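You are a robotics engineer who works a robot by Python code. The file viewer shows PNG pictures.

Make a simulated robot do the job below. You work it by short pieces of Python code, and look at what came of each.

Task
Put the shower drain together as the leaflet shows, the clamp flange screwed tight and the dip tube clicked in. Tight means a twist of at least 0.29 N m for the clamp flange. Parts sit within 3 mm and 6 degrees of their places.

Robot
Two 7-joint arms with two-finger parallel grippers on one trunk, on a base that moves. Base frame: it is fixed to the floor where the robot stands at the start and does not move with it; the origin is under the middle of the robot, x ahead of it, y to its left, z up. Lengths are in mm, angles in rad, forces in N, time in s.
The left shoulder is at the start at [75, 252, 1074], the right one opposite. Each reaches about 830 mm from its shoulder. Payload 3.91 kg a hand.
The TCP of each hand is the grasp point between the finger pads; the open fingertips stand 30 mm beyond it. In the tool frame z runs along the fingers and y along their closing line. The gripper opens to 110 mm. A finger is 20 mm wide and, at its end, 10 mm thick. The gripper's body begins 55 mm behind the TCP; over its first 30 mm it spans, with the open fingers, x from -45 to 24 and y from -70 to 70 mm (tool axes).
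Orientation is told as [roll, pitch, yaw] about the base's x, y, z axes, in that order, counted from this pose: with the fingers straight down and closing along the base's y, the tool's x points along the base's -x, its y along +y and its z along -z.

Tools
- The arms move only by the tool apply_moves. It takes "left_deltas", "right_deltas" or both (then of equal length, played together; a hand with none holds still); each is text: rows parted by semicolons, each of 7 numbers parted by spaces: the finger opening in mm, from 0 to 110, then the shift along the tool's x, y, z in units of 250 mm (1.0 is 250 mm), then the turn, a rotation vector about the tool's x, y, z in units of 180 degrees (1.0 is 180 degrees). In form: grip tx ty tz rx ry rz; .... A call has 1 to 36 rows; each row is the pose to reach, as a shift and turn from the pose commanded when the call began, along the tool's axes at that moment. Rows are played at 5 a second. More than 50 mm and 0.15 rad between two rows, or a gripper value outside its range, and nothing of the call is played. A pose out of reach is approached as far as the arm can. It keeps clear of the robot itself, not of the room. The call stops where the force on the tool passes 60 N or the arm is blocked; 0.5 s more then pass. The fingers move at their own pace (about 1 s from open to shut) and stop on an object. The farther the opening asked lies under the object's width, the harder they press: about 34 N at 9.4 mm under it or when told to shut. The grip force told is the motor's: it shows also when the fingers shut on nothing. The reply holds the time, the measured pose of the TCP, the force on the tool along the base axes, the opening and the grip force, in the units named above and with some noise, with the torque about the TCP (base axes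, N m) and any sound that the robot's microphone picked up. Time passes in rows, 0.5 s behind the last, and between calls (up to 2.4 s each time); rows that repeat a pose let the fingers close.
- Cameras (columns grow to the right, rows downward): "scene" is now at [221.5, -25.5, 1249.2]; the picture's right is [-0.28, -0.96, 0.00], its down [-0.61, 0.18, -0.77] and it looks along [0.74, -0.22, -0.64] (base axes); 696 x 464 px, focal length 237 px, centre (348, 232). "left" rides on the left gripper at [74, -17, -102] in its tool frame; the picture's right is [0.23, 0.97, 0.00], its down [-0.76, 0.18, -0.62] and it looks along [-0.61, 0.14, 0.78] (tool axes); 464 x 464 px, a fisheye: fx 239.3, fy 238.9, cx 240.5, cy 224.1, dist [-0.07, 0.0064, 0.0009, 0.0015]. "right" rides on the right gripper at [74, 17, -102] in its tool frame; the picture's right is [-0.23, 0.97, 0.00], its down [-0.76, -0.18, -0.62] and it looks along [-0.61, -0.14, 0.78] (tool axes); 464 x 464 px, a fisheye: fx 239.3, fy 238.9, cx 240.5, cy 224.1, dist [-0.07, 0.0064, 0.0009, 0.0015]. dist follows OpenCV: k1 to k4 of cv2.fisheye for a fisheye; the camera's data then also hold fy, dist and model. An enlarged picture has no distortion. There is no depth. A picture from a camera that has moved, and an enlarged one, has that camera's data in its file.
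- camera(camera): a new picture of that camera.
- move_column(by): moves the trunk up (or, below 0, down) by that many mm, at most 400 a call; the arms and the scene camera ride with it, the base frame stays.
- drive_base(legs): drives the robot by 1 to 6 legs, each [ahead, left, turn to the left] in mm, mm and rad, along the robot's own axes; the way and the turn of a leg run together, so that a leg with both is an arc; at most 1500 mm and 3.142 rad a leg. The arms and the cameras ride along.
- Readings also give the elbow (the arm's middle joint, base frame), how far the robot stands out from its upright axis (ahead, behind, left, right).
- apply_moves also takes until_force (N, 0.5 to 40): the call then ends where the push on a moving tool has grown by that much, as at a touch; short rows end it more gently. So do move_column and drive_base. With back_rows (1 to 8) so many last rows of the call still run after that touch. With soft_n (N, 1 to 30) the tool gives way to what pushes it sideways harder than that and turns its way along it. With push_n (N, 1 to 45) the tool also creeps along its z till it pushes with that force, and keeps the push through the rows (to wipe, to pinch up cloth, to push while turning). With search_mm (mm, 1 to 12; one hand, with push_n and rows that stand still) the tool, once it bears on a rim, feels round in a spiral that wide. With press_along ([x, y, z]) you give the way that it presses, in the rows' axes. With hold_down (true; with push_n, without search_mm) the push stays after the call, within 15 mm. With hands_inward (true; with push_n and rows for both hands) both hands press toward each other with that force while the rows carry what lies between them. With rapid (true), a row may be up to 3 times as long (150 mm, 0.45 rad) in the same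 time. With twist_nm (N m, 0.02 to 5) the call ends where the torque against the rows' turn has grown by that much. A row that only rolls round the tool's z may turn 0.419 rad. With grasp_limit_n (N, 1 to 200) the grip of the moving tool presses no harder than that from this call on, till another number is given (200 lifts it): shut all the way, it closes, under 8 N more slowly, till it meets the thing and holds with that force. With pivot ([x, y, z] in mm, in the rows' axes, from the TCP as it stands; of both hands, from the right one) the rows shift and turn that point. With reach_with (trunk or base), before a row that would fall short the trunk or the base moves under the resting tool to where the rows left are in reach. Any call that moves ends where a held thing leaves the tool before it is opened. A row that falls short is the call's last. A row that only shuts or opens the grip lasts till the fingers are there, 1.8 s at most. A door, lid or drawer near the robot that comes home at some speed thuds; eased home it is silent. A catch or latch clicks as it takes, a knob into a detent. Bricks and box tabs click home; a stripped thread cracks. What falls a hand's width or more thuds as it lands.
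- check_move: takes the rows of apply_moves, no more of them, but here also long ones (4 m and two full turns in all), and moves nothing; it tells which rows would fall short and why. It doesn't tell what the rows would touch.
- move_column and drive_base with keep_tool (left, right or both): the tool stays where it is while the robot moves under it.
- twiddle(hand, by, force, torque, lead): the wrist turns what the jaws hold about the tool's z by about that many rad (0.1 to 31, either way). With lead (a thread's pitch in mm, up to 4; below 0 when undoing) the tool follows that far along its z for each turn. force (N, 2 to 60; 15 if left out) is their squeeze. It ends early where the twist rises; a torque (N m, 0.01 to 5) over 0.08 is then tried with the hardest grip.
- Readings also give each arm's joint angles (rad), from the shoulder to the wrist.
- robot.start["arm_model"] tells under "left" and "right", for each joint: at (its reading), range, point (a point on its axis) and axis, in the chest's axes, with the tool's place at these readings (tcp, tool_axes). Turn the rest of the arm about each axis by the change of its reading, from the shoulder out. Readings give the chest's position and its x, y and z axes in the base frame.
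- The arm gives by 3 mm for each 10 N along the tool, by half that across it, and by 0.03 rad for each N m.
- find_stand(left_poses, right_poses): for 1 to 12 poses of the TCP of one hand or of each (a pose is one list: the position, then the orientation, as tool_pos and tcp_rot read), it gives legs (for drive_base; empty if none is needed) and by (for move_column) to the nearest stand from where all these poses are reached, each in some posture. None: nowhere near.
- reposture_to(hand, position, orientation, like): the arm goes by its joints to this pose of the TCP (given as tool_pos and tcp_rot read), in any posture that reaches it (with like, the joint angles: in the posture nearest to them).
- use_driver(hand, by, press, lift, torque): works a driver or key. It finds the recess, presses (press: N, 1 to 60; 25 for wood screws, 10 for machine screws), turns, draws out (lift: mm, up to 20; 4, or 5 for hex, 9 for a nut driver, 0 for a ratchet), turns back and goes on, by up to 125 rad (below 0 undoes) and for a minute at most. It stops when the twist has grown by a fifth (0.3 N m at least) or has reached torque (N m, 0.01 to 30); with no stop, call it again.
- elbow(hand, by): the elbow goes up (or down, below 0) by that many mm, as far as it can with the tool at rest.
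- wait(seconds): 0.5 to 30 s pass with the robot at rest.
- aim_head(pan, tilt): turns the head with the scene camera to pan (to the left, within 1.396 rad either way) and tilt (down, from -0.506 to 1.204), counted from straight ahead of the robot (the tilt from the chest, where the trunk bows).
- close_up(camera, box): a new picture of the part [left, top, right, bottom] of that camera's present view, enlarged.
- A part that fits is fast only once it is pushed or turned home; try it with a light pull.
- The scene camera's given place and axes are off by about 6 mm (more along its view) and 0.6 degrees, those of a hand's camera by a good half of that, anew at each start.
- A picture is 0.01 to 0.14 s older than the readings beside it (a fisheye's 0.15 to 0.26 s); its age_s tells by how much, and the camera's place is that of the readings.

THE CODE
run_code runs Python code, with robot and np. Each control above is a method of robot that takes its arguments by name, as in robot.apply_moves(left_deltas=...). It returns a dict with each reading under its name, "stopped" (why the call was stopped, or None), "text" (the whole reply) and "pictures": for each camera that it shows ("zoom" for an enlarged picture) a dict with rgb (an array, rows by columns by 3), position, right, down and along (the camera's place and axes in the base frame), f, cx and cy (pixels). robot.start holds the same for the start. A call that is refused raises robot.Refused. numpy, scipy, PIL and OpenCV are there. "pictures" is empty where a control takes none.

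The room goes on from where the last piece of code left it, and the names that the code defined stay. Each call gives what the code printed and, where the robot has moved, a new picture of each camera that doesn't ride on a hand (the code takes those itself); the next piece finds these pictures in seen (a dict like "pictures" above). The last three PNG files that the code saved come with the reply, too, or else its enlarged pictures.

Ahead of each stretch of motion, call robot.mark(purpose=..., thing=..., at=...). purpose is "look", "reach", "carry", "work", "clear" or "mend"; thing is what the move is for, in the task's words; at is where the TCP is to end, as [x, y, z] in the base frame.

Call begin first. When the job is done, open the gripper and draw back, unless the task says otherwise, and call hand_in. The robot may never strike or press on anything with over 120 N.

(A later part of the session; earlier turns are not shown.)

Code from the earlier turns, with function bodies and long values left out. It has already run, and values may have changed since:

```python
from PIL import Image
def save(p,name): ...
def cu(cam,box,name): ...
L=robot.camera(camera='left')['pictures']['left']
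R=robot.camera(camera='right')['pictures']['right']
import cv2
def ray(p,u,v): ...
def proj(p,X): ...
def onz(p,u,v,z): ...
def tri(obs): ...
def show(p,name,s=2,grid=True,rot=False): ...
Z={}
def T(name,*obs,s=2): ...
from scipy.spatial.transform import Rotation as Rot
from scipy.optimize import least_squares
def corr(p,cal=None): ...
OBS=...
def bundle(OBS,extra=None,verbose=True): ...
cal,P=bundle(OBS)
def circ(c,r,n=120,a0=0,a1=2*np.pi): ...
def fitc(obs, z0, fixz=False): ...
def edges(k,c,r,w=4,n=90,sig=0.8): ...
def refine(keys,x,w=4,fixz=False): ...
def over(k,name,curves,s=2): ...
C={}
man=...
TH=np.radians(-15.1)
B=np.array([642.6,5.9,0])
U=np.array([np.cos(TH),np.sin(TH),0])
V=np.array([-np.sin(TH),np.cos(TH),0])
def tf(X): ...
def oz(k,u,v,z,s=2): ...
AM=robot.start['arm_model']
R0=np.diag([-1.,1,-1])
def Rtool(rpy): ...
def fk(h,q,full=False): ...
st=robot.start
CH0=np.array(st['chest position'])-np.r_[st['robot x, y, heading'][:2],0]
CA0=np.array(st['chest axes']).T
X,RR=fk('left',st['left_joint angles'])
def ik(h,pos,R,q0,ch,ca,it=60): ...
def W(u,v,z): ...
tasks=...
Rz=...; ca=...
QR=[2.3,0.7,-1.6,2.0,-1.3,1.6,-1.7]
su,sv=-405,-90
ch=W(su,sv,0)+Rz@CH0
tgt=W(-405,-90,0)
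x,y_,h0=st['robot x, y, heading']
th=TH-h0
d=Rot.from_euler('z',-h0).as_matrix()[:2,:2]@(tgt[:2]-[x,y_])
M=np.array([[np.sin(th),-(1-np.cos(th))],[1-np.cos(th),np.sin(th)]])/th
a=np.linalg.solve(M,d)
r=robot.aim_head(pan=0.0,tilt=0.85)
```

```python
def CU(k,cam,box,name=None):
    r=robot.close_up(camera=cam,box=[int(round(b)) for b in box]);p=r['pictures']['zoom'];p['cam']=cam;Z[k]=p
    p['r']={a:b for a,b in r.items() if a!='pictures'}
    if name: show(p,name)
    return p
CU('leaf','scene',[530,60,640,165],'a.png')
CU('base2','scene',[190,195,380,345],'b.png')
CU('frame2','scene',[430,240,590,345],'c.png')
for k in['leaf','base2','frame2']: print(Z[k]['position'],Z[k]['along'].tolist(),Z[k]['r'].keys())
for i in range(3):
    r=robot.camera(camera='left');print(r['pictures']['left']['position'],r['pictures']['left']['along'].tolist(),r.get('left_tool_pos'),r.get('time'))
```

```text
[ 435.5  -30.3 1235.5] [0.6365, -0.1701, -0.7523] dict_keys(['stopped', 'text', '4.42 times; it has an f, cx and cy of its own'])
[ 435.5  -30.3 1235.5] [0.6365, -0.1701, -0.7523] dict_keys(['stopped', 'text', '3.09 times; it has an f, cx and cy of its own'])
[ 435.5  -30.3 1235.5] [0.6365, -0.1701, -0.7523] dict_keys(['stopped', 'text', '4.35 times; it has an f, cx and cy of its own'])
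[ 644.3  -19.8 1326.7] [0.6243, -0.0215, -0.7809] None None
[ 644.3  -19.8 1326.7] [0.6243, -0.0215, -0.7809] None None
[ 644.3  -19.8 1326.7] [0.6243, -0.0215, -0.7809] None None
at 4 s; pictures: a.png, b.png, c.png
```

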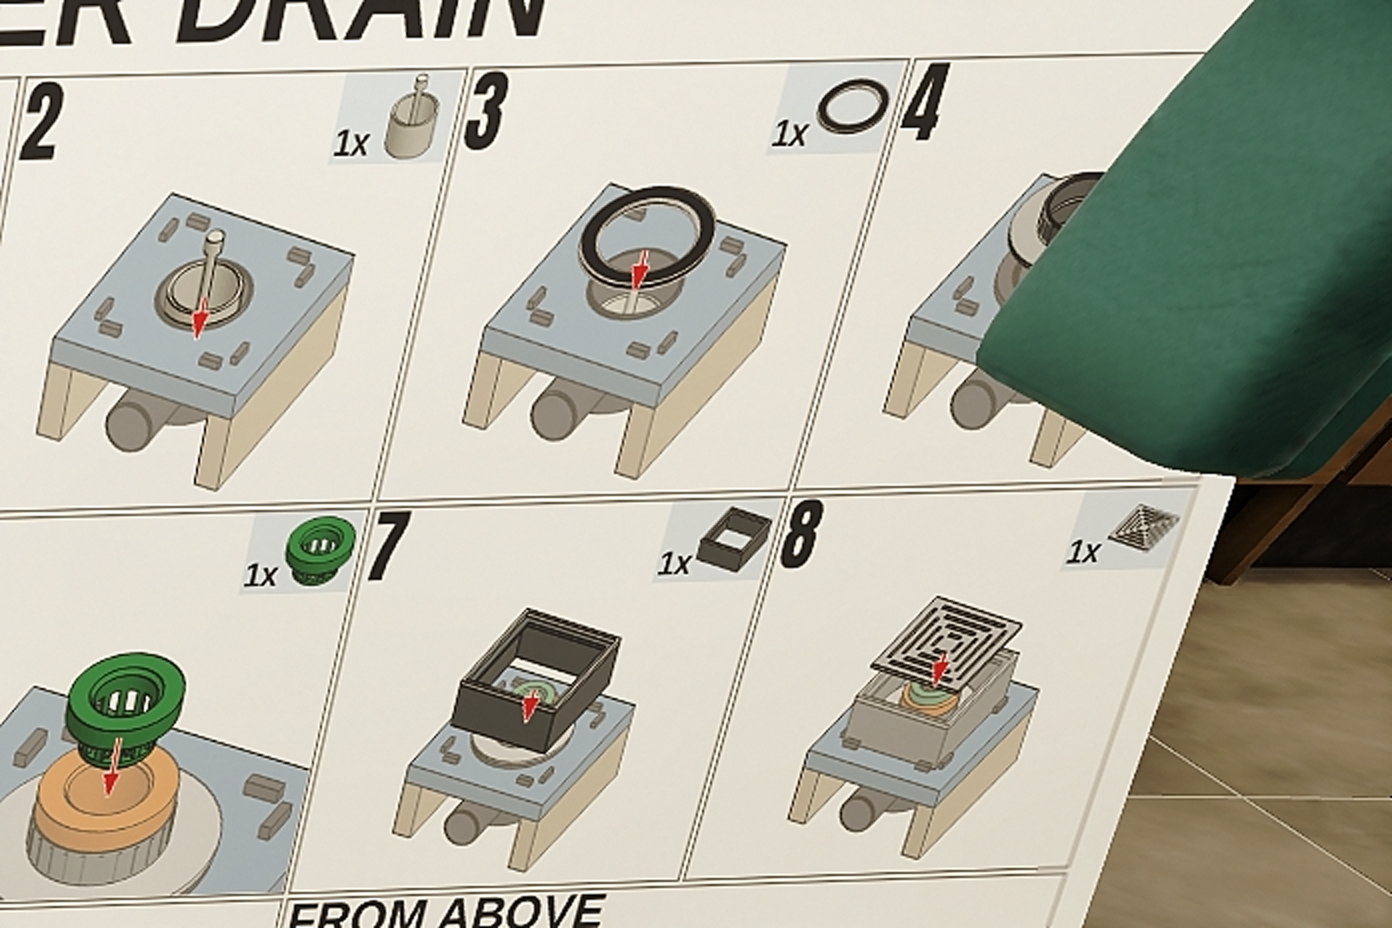

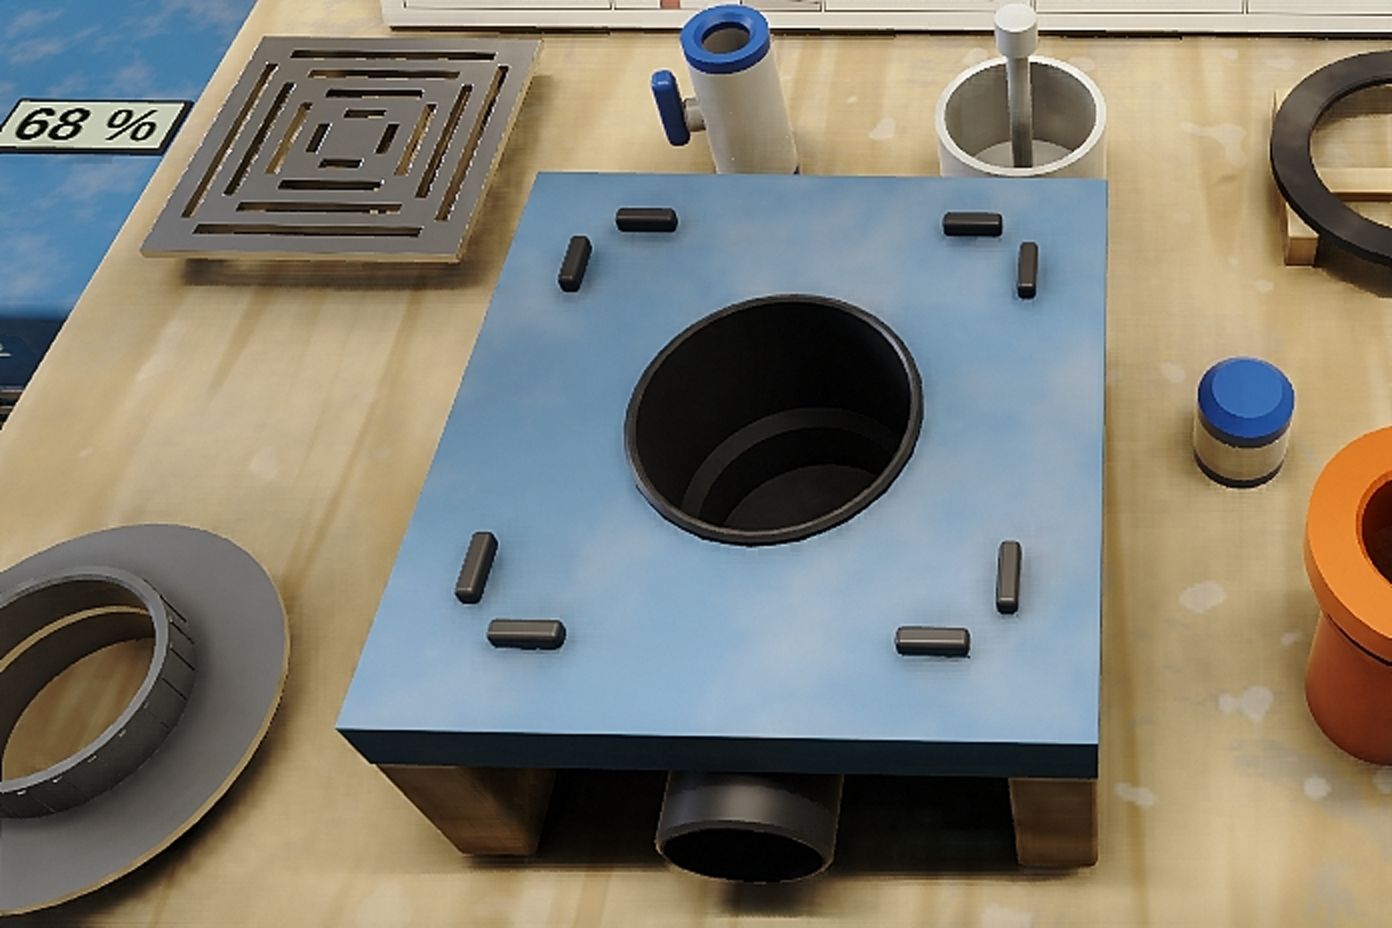

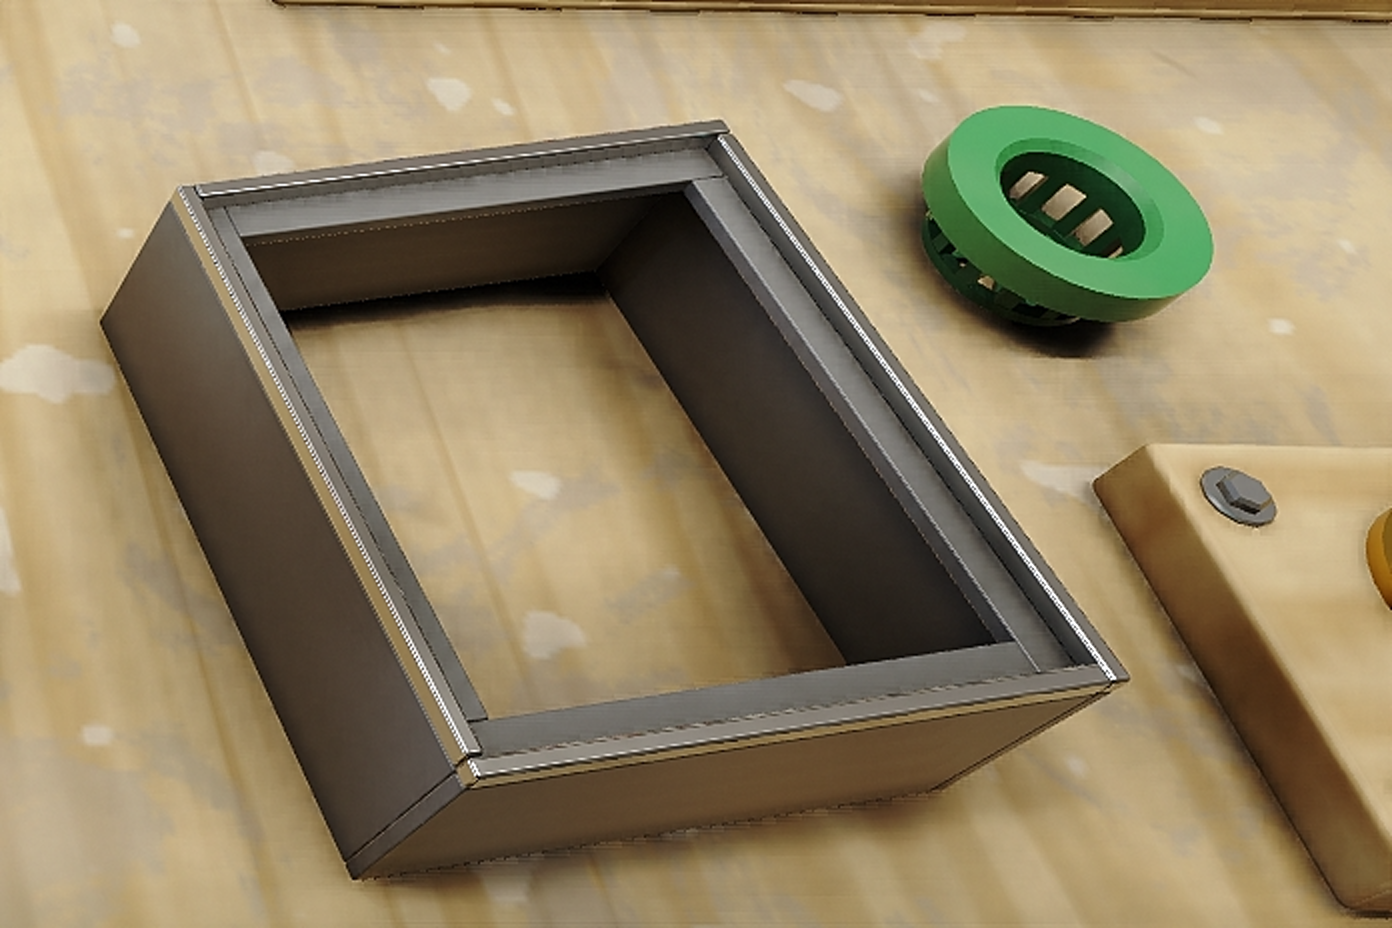

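```python
def CAM(k,cam):
    p=robot.camera(camera=cam)['pictures'][cam];p['cam']=cam;Z[k]=p;return p
def look(k,cam,pts,name=None,m=8):
    p=CAM(k+'_f',cam);uv=proj(corr(p),pts)
    lo=uv.min(0)-m;hi=uv.max(0)+m
    Hh,Ww=p['rgb'].shape[:2]
    return CU(k,cam,[max(0,lo[0]),max(0,lo[1]),min(Ww,hi[0]),min(Hh,hi[1])],name)
look('L4','left',[P[n] for n in['bFL','bFR','bBL','bBR','knob']],'a.png')
look('R4','right',[P[n] for n in['fFL','fFR','fBL','fBR','bolt1']]+[C['strainer'][:3]],'b.png',14)
look('R5','right',[P[n] for n in['bFL','bFR','bBL','bBR','knob']],'c.png')
```

```text
at 4 s; pictures: a.png, b.png, c.png
```

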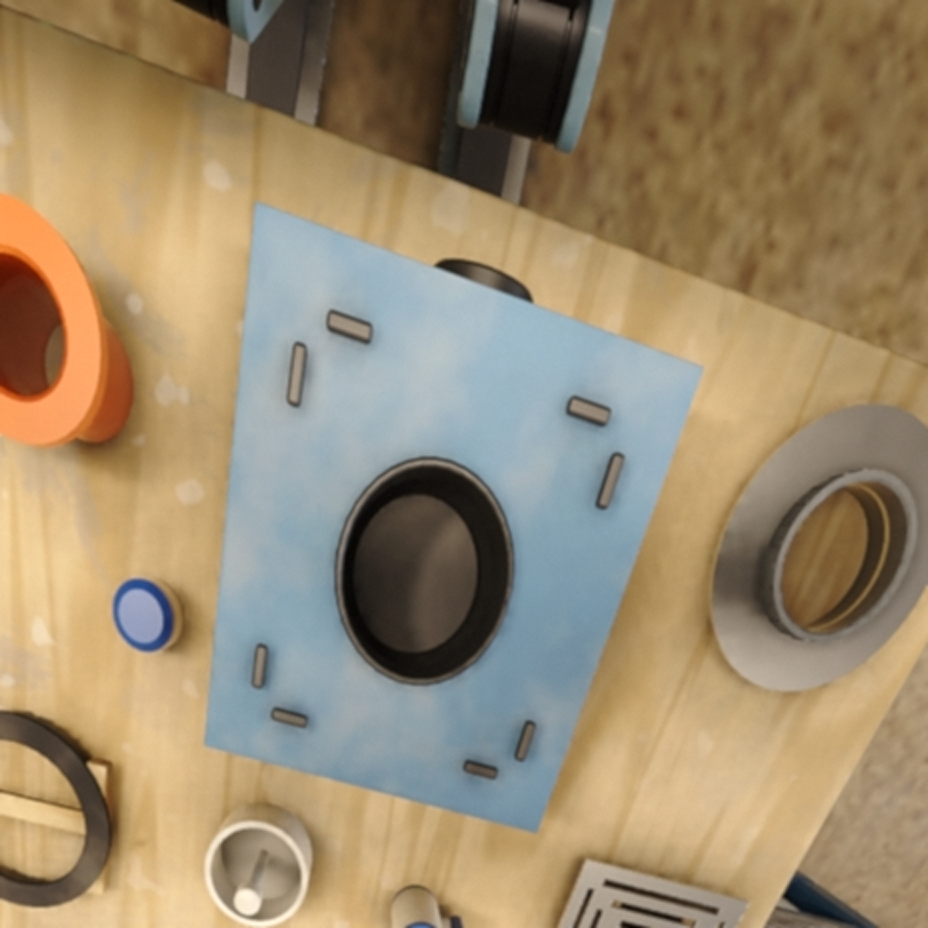

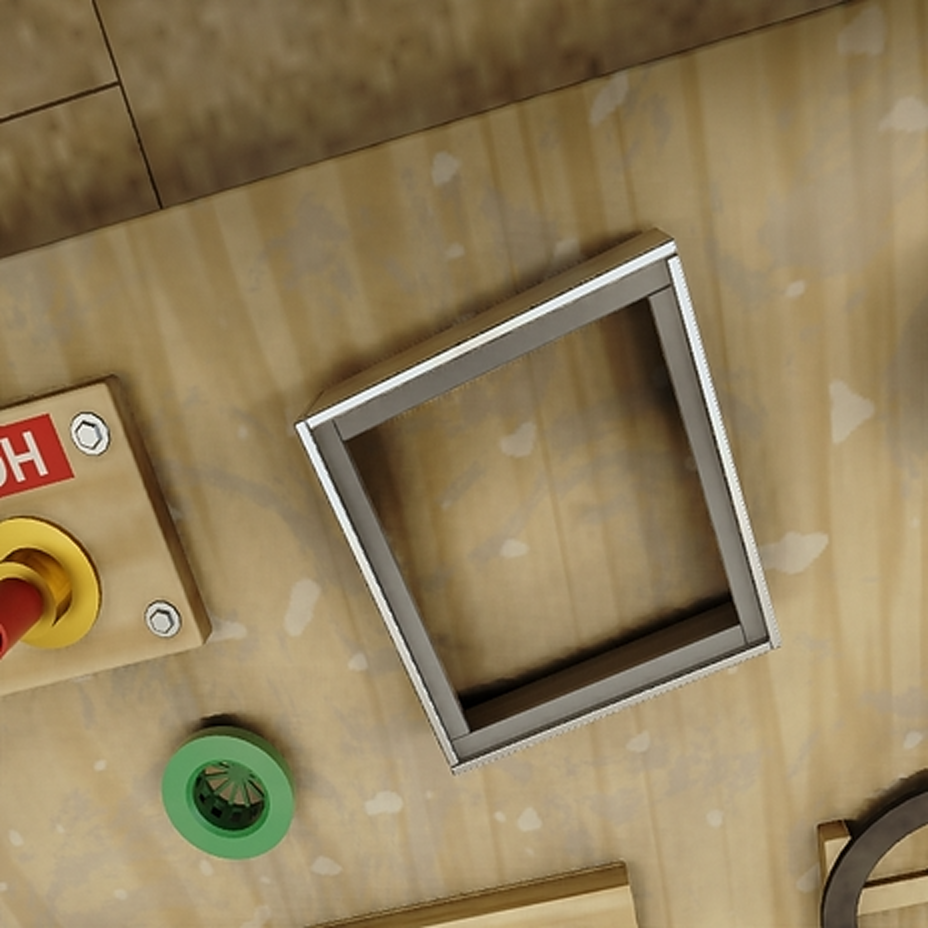

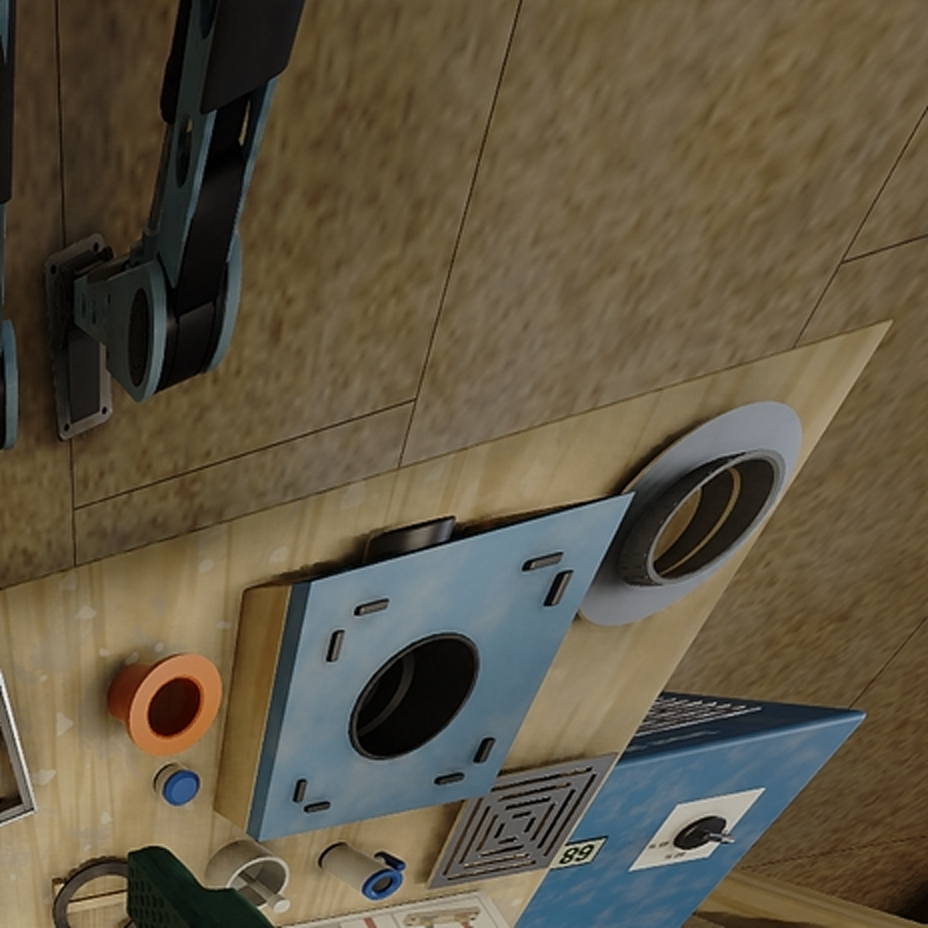

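```python
add={'bFL':[('base2',336,728),('L4',703,367),('R5',635,492)],
'bFR':[('base2',1098,744),('L4',255,202),('R5',311,581)],
'bBL':[('base2',538,172),('L4',538,832),('R5',490,793)],
'bBR':[('base2',1107,180),('L4',205,744),('R5',261,841)],
'knob':[('base2',1016,17),('L4',247,902),('R5',281,905)],
'gFL':[('base2',140,250),('L4',746,903),('R5',617,753)],
'gFR':[('base2',459,255),('L4',586,859)],
'gBL':[('base2',262,37),('R5',563,865)],
'gBR':[('base2',542,40),('R5',429,888)],
'fFL':[('frame2',471,777),('R4',677,243)],
'fFR':[('frame2',1130,679),('R4',294,425)],
'fBL':[('frame2',178,186),('R4',779,647)],
'fBR':[('frame2',723,120),('R4',453,775)],
't_fFL':[('frame2',351,879),('R4',659,226)],
't_fBL':[('frame2',100,321)],
't_s1':[('R4',849,412)],
't_s3':[('base2',1202,598),('L4',190,491)],
'bolt1':[('frame2',1245,492),('R4',162,621)]}
for n in add: OBS[n]+=add[n]
cal,P=bundle(OBS)
for a,b in [('bFL','bFR'),('bFL','bBL'),('bBL','bBR'),('bFR','bBR'),('gFL','gFR'),('gFL','gBL'),('fFL','fFR'),('fFL','fBL')]:
    d=P[b]-P[a];print(a,b,np.linalg.norm(d),np.degrees(np.arctan2(d[1],d[0])))
```

```text
res gFL L4 [ 2.2 -1. ]
  res gBL R5 [-7.4  1.5]
cost 50.194132899934104
scene [ -9.4   0.2  -5.3  -5.4 -12.9  -6.4] [1.6 1.9 2.  1.8 1.2 1.9]
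left [ 1.   0.3 -1.9  0.6 -2.4  6.8] [1.7 2.1 1.9 2.  1.8 1.9]
right [ -1.4  -1.9   6.8  -3.1 -10.5   5.4] [1.6 1.9 2.2 2.1 2.2 2.2]
bFL [592.5 103.9 938.8] [1.4 1.5 2.1]
bFR [549.4 -50.2 938.9] [1.3 1.4 2. ]
bBL [746.3  61.8 939.1] [1.5 1.5 2.1]
bBR [703.2 -92.6 939.1] [1.4 1.4 2.1]
knob [773.2 -82.2 942.2] [1.7 1.4 2.3]
gFL [805.9 202.7 878.5] [1.9 1.7 2.2]
gFR [778.  103.4 878.7] [1.7 1.5 2.2]
gBL [904.  175.4 879. ] [2.1 1.7 2.3]
gBR [876.9  76.2 878.8] [1.9 1.5 2.3]
fFL [ 498.3 -224.9  909.9] [1.1 1.3 2. ]
fFR [ 485.4 -336.   909.8] [1.1 1.2 2. ]
fBL [ 608.4 -237.9  909.7] [1.2 1.2 2. ]
fBR [ 595.8 -348.5  909.8] [1.1 1.2 2. ]
t_fFL [ 497.5 -224.9  860.1] [1.1 1.2 1.9]
t_fFR [ 484.8 -335.8  859.8] [1.1 1.3 2. ]
t_fBL [ 608.4 -237.5  859.7] [1.2 1.3 2. ]
t_s1 [ 568.8 -191.6  859.8] [1.2 1.3 2. ]
t_s2 [ 599.5 -221.9  859.9] [1.2 1.3 2. ]
t_s3 [612.9 -96.9 859.9] [1.3 1.3 1.9]
t_s4 [580.3 -99.6 860.1] [1.4 1.4 2. ]
bolt1 [ 513.7 -413.7  879.7] [1.1 1.2 2.1]
lugBR1 [694.2 -52.8 943.3] [1.6 1.4 2.2]
lugBR2 [674.6 -63.8 943.9] [1.6 1.4 2.2]
bFL bFR 160.00682416513564 -105.63654865596537
bFL bBL 159.44655692359353 -15.308360547603257
bBL bBR 160.33304781029494 -105.61543976329078
bFR bBR 159.50389749347838 -15.425670615166094
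gFL gFR 103.16531819812708 -105.71163541119398
gFL gBL 101.81407203546776 -15.550308546969637
fFL fFR 111.8689706380995 -96.63185427265313
fFL fBL 110.88381802930643 -6.724905367123559
at 4 s; pictures: none, as the robot has not moved
```

```python
OBS['gBL']=[o for o in OBS['gBL'] if o[0]!='R5']
cal,P=bundle(OBS,verbose=False);CAL=cal
a=CU('LfA','left',[105,145,175,215]);b=CU('LfB','left',[295,180,365,250])
c=CU('RfA','right',[115,180,185,250]);d=CU('RfB','right',[315,145,385,215])
def gam(im,g=.6): return (255*(im/255.)**g).astype(np.uint8)
def up(p,s=2): return cv2.resize(p['rgb'],None,fx=s,fy=s,interpolation=cv2.INTER_CUBIC)
Image.fromarray(np.hstack([gam(up(a)),gam(up(b))])).save('a.png')
Image.fromarray(np.hstack([gam(up(c),.5),gam(up(d),.5)])).save('b.png')
```

```text
at 4 s; pictures: a.png, b.png
```

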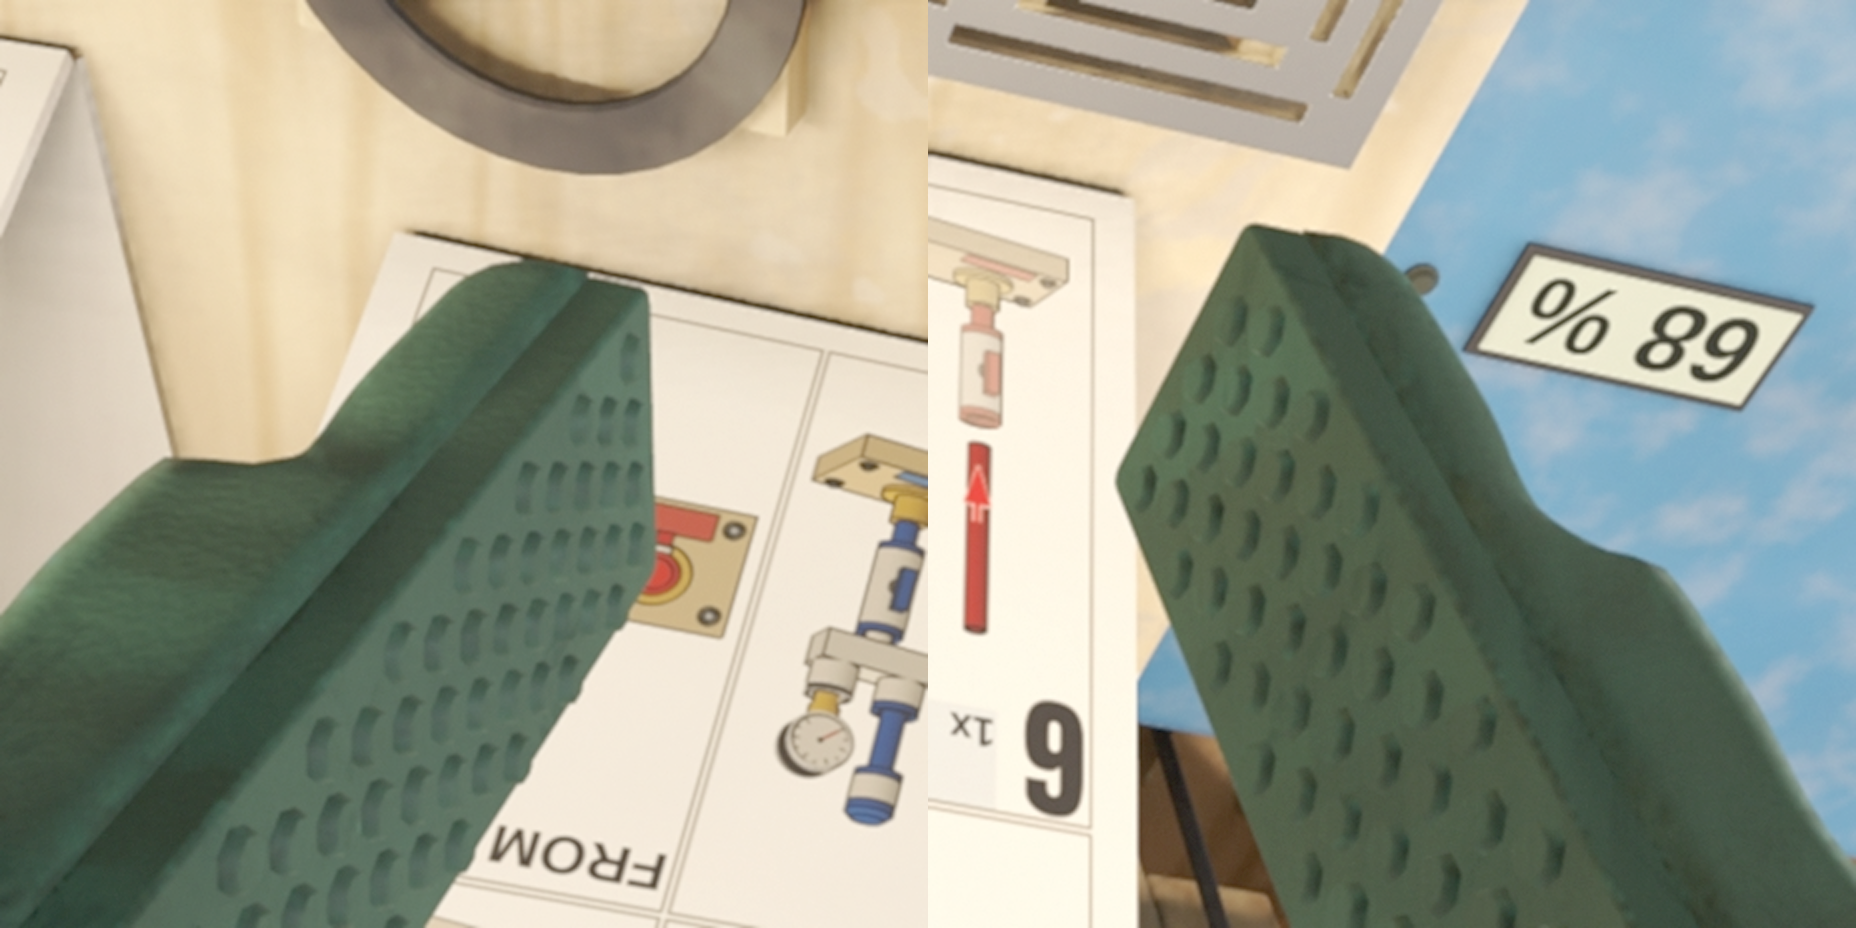

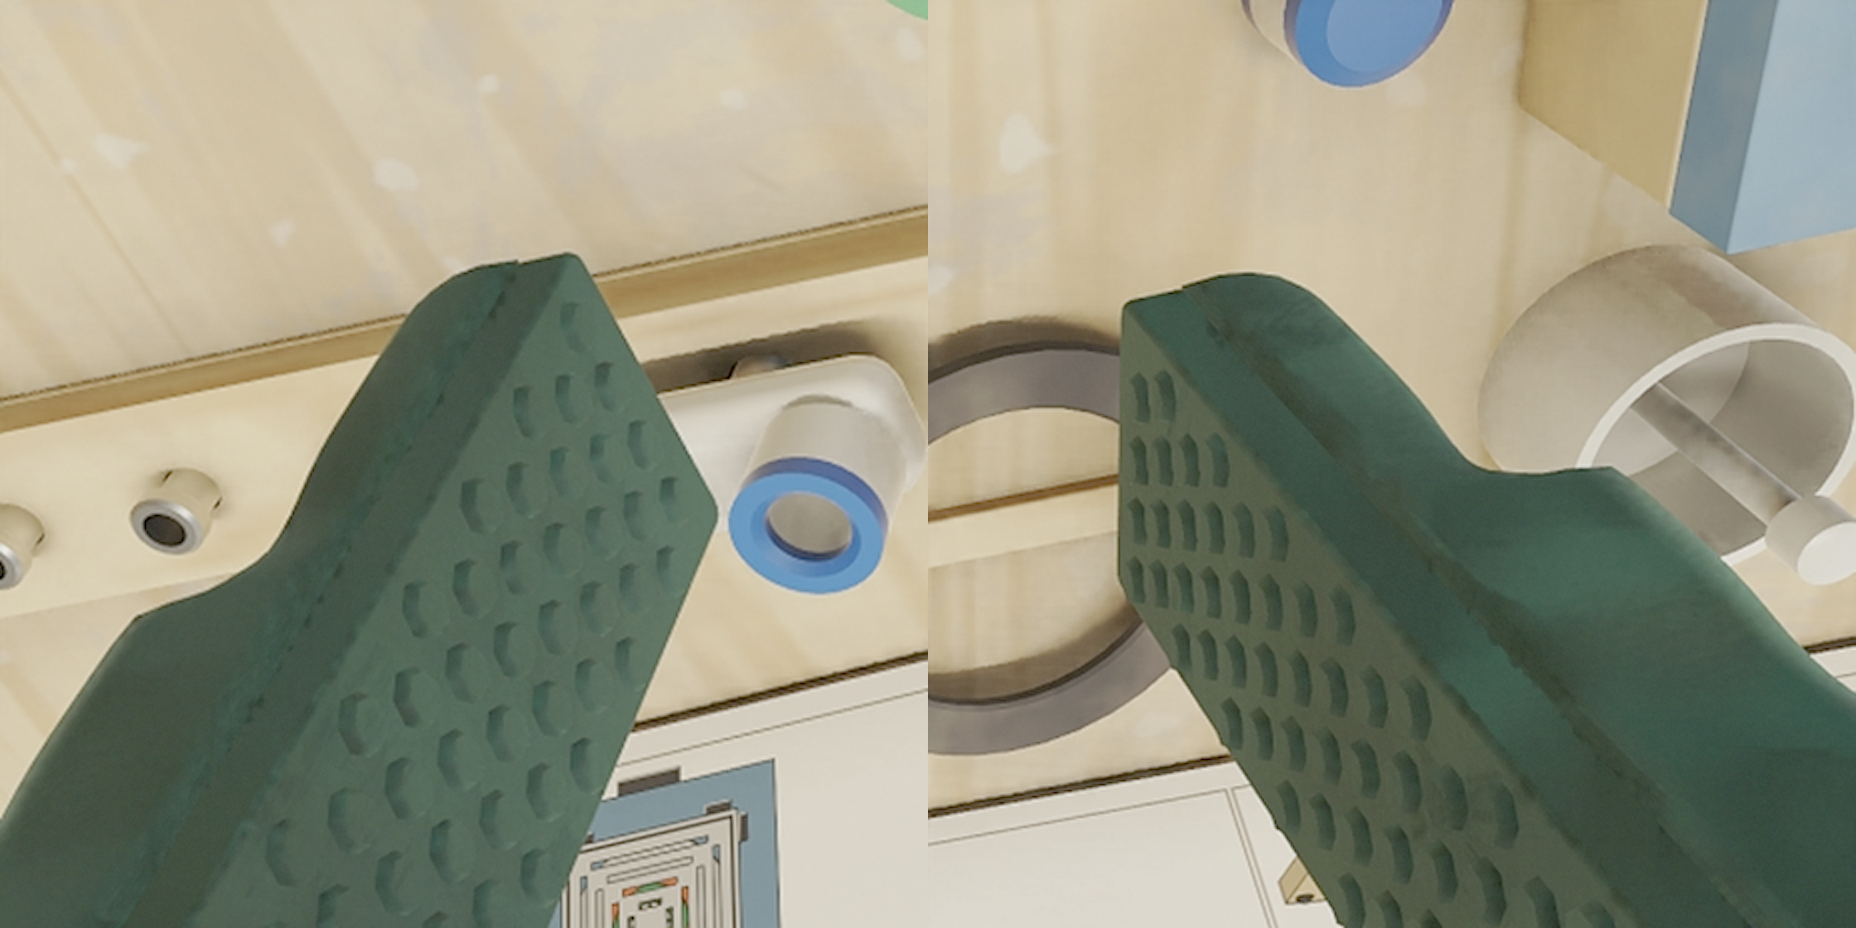

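```python
def mount(h):
    s=1 if h=='left' else -1;a=np.radians(13.15);t=np.arcsin(0.6229)
    r=np.array([s*np.sin(a),np.cos(a),0]);f=np.array([-np.cos(a),s*np.sin(a),0])
    d=f*np.cos(t)-np.array([0,0,np.sin(t)]);al=f*np.sin(t)+np.array([0,0,np.cos(t)])
    return np.array([74,-s*17.3,-102.]),np.stack([r,d,al],1)
def toolpose(p):
    t,M=mount(p['cam']);Mc=np.stack([p['right'],p['down'],p['along']],1)
    Rt=Rot.from_matrix(Mc@M.T).as_matrix();return p['position']-Rt@t,Rt
def rpy(Rt): return Rot.from_matrix(Rt@R0).as_euler('xyz')
for k in['Lf','Rf','LfA','RfA']:
    X,Rt=toolpose(Z[k]);print(k,X,rpy(Rt).round(4).tolist())
FING=[('LfA',648,291,1,-1),('LfA',656,575,-1,-1),('LfB',320,222,1,1),('LfB',186,480,-1,1),('RfA',574,251,1,-1),('RfA',720,513,-1,-1),('RfB',195,303,1,1),('RfB',189,584,-1,1)]
def fingrep():
  for k,u,v,sx,sy in FING:
    X,Rt=toolpose(Z[k]);o,d=ray(corr(Z[k]),u/2-.25,v/2-.25);o=Rt.T@(o-X);d=Rt.T@d
    print(k,o+d*(30-o[2])/d[2])
fingrep()
TP={k:toolpose(Z[k]) for k in['LfA','LfB','RfA','RfB']}
def extra(cal,P):
    r=[]
    for k,u,v,sx,sy in FING:
        X,Rt=TP[k];r+=list((proj(corr(Z[k],cal),X+Rt@[10*sx,55.1*sy,30])[0]-[u/2-.25,v/2-.25])/2.5)
    return r
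cal,P=bundle(OBS,extra);CAL=cal;fingrep()
```

```text
Lf [ 490.5   82.2 1225.1] [0.0001, -0.0002, 0.0022]
Rf [ 370.2 -222.4 1208. ] [0.0007, 0.0001, 0.0003]
LfA [ 720.5  -22.4 1224.9] [-0.001, -0.0025, -0.262]
RfA [ 525.  -284.7 1207.9] [0.0009, -0.0011, -0.2595]
LfA [ 10.7 -59.2  30. ]
LfA [ -9.3 -59.2  30. ]
LfB [10.4 55.2 30. ]
LfB [-9.5 55.2 30. ]
RfA [ 10.6 -57.4  30. ]
RfA [ -8.9 -57.4  30. ]
RfB [10.4 54.7 30. ]
RfB [-9.2 54.5 30. ]
  res bFL L2 [-1.6 -0.7]
  res bFR L1 [-1.7 -0.6]
  res gFL L4 [ 2.8 -1.4]
  res fFL L3 [-1.7  0.2]
cost 54.96075474575822
scene [-11.2  -0.   -2.5  -8.2 -11.3  -8.2] [0.6 0.8 0.5 1.2 1.1 1.4]
left [ 3.4  0.9  2.6  3.6 -6.3  5.1] [0.5 0.3 0.6 1.7 1.4 1.1]
right [  0.1  -2.    9.2  -2.3 -12.    4.6] [0.3 0.4 0.4 1.3 1.2 1.4]
bFL [594.5 104.8 935.4] [0.7 0.5 0.7]
bFR [551.4 -49.5 935.7] [0.6 0.4 0.6]
bBL [748.   62.6 935.7] [0.8 0.5 0.8]
bBR [705.1 -92.  935.9] [0.6 0.4 0.7]
knob [775.4 -81.6 938.5] [1.  0.5 0.9]
gFL [807.5 203.3 874.5] [1.2 0.7 1. ]
gFR [779.9 104.1 874.6] [1.  0.5 1. ]
gBL [905.7 175.8 874.7] [1.5 0.8 1.1]
gBR [878.6  76.8 874.7] [1.3 0.6 1.1]
fFL [ 499.9 -224.5  907.6] [0.5 0.5 0.7]
fFR [ 486.9 -335.7  907.7] [0.5 0.5 0.7]
fBL [ 610.  -237.4  907.2] [0.6 0.5 0.7]
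fBR [ 597.3 -348.1  907.5] [0.5 0.6 0.7]
t_fFL [ 498.9 -224.6  857.6] [0.5 0.5 0.7]
t_fFR [ 486.6 -335.8  857.1] [0.6 0.8 0.8]
t_fBL [ 609.9 -237.1  857.1] [0.6 0.6 0.8]
t_s1 [ 570.3 -191.2  857.1] [0.7 0.5 0.8]
t_s2 [ 601.  -221.5  857.2] [0.8 0.6 0.8]
t_s3 [614.4 -96.4 857.1] [0.7 0.5 0.7]
t_s4 [581.8 -99.1 857.4] [0.8 0.5 0.8]
bolt1 [ 515.1 -413.4  877.7] [0.5 0.8 0.9]
lugBR1 [696.  -52.1 940.2] [1.  0.5 1. ]
lugBR2 [676.2 -63.1 941. ] [1.1 0.5 1. ]
LfA [  9.8 -55.7  30. ]
LfA [ -9.7 -55.7  30. ]
LfB [ 9.6 55.4 30. ]
LfB [-9.6 55.4 30. ]
RfA [  9.7 -55.   30. ]
RfA [ -9.4 -55.   30. ]
RfB [ 9.6 55.2 30. ]
RfB [-9.6 55.  30. ]
at 4 s; pictures: none, as the robot has not moved
```

```python
STOP={}
def sid(p): return (p['cam'],)+tuple(np.round(p['position'],1))
def corr(p,cal=None,stop=None):
    c=(cal or CAL)[p['cam']]+(STOP if stop is None else stop).get(sid(p),0)
    M=np.stack([p['right'],p['down'],p['along']],1)
    q=dict(p); q['position']=p['position']+M@c[:3]
    M2=M@cv2.Rodrigues(np.array(c[3:]))[0]
    q['right'],q['down'],q['along']=M2.T
    return q
def fingpts(cal):
    out=[]
    for k,u,v,sx,sy in FING:
        X,Rt=TP[k];o,d=ray(corr(Z[k],cal,{}),u/2-.25,v/2-.25);o=Rt.T@(o-X);d=Rt.T@d
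        out.append((o+d*(30-o[2])/d[2])[:2]*[sx,sy])
    return np.array(out)
def bundle(OBS,verbose=True):
    names=list(OBS)
    X0=np.array([tri([(corr(Z[k]),u/2-.25,v/2-.25) for k,u,v in OBS[n]])[0] for n in names])
    cams=['scene','left','right'];sc=np.array([1,1,1,.001,.001,.001])
    keys=sorted({k for n in names for k,_,_ in OBS[n]});stops=sorted({sid(Z[k]) for k in keys});ns=18+6*len(stops)
    byk={k:([i for i,n in enumerate(names) for o in OBS[n] if o[0]==k],np.array([[o[1]/2-.25,o[2]/2-.25] for n in names for o in OBS[n] if o[0]==k])) for k in keys}
    def unpack(x):
        return {c:x[6*i:6*i+6]*sc for i,c in enumerate(cams)},{s:x[18+6*i:24+6*i]*sc for i,s in enumerate(stops)},x[ns:].reshape(-1,3)
    groups=[[i for i,n in enumerate(names) if n[:2] in pre.split()] for pre in['bF bB','gF gB','fF fB','t_']]
    def res(x,det=False):
        cal,sp,PP=unpack(x); r=[]
        for k in keys:
            e=proj(corr(Z[k],cal,sp),PP[byk[k][0]])-byk[k][1];r+=list(e.ravel()/.7)
            if det:
                for i,ee in zip(byk[k][0],e):
                    if np.abs(ee).max()>1.5: print('  res',names[i],k,ee)
        for c in cams: r+=list(cal[c]/((1 if c=='scene' else .6)*np.array([6,6,9,.0105,.0105,.0105])))
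        for s in stops: r+=list(sp[s]/np.array([.7,.7,.7,.0013,.0013,.0013]))
        for g in groups: r+=list((PP[g,2]-PP[g,2].mean())/0.3)
        F=fingpts(cal);m=F.mean(0);r+=list((F-m).ravel()/.2)+[(m[0]-9.8)/.3,(m[1]-56)/.7]
        return np.array(r)
    x0=np.r_[np.concatenate([CAL[c]/sc for c in cams]),np.zeros(ns-18),X0.ravel()]
    s=least_squares(res,x0,loss='soft_l1',f_scale=2)
    cal,sp,PP=unpack(s.x);res(s.x,True)
    sd=np.sqrt(np.diag(np.linalg.inv(s.jac.T@s.jac)))
    if verbose:
        print('cost',s.cost,'fing',fingpts(cal).mean(0))
        for i,c in enumerate(cams): print(c,s.x[6*i:6*i+6],sd[6*i:6*i+6])
        for i,c in enumerate(stops): print(' ',c[0],s.x[18+6*i:24+6*i])
        for i,n in enumerate(names):
            if n[0] in'bgfk' or n=='t_s3': print(n,PP[i],sd[ns+3*i:ns+3+3*i])
    return cal,sp,dict(zip(names,PP))
CAL,STOP,P=bundle(OBS)
```

```text
res t_s4 L1 [1.5 0.8]
cost 46.88855718349643 fing [ 9.8 56.3]
scene [-11.8  -0.3  -5.   -7.3 -10.6  -8.2] [0.9 1.2 1.5 2.2 2.1 1.5]
left [ 2.9  1.2  0.4  3.2 -2.4  4.8] [0.4 0.4 1.5 2.3 2.3 1.2]
right [ -0.   -1.4   6.   -2.3 -11.5   3.8] [0.4 0.4 1.5 2.4 2.  1.2]
  left [-0.3  0.  -0.4 -0.1 -1.4  0.4]
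  left [ 0.3 -0.2 -0.2  0.5  1.3 -0.4]
  right [ 0.1  0.   0.1  0.1  0.  -0.4]
  right [-0.   0.1  0.5 -0.3 -0.3  0.8]
  scene [-0.2  0.  -0.4  0.1  0.1 -0.2]
  scene [ 0.1 -0.   0.4 -0.2 -0.3  0.1]
bFL [592.9 105.4 938. ] [1.1 0.8 1.8]
bFR [550.2 -48.7 938. ] [1.  0.6 1.8]
bBL [746.5  63.1 938.2] [1.4 0.8 1.8]
bBR [703.9 -91.1 938.2] [1.3 0.7 1.8]
knob [773.9 -80.8 941.1] [1.5 0.8 1.9]
gFL [806.1 203.9 876.9] [1.7 1.2 2.1]
gFR [778.4 104.7 877.2] [1.6 1.  2.1]
gBL [904.3 176.5 877.2] [2.1 1.3 2.1]
gBR [877.3  77.4 877.2] [2.  1.  2.1]
fFL [ 499.  -224.   909.2] [1.  0.7 1.9]
fFR [ 486.1 -335.5  909.2] [1.  0.9 1.9]
fBL [ 609.3 -237.   909. ] [1.2 0.7 1.9]
fBR [ 596.7 -348.   909.1] [1.2 1.  1.9]
t_s3 [613.4 -95.7 859. ] [1.2 0.7 1.9]
bolt1 [ 514.4 -413.4  879.2] [1.1 1.2 2.1]
at 4 s; pictures: none, as the robot has not moved
```

```python
TH=np.radians(-15.45);B=np.r_[np.mean([P[n] for n in['bFL','bFR','bBL','bBR']],0)[:2],0]
U=np.array([np.cos(TH),np.sin(TH),0]);V=np.array([-np.sin(TH),np.cos(TH),0])
CU('ring2','scene',[310,185,440,250]);CU('tube2','scene',[360,250,450,325]);CU('flange2','scene',[135,270,235,350]);CU('hole2','scene',[255,235,345,295])
more={'rim':['hole2','L4','R5'],'tube':['tube2'],'ringO':['ring2'],'collar':['flange2','L4'],'disc':['flange2','L4'],'strainer':['frame2','R4'],'cuprim':['ring2']}
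for n,(o,z) in man.items():
    x,e=fitc(o,z); x2,e2=refine([k for k,_ in o]+more[n],x,2.5)
    C[n]=x2; print(n,x,round(e,2),x2,round(e2,2),tf(x2))
c=C['rim'][:2];k=C['cuprim'][:2]
over('ring2','a.png',[circ(x[:3],x[3]) for x in C.values()]+[circ([*k,941],6,30),circ([*k,930],6,30),circ([*k,859.5],28)])
sv=Z['hole2']['rgb'];Z['hole2']['rgb']=gam(sv,.5)
over('hole2','b.png',[circ([*c,885],33),circ([*c,885],29),circ([*c,865],29),circ([*c,938],36)])
over('tube2','c.png',[circ(x[:3],x[3]) for x in C.values()])
```

```text
rim [647.8   7.2 940.7  35.9] 0.26 [648.5   6.8 939.2  36.3] 0.35 [  0.2  -0.3 939.2]
tube [ 575.2 -134.   944.8   29. ] 0.47 [ 575.5 -134.2  944.7   29. ] 0.12 [ -32.5 -155.7  944.7]
ringO [ 742.9 -211.6  879.9   49.9] 0.18 [ 744.3 -212.   878.7   50. ] 0.2 [ 150.8 -185.6  878.7]
collar [649.2 196.2 892.8  29.7] 0.11 [649.1 196.2 892.8  29.6] 0.14 [-49.6 182.4 892.8]
disc [648.6 195.9 877.   51. ] 0.11 [649.  196.2 876.8  51.1] 0.19 [-49.7 182.4 876.8]
strainer [ 574.5 -429.7  883.4   23.9] 0.71 [ 574.5 -430.5  883.5   23.5] 0.19 [  45.4 -441.5  883.5]
cuprim [772.8 -80.2 900.4  28.4] 0.19 [773.3 -80.5 900.4  28. ] 0.12 [143.7 -51.3 900.4]
at 4 s; pictures: a.png, b.png, c.png
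```

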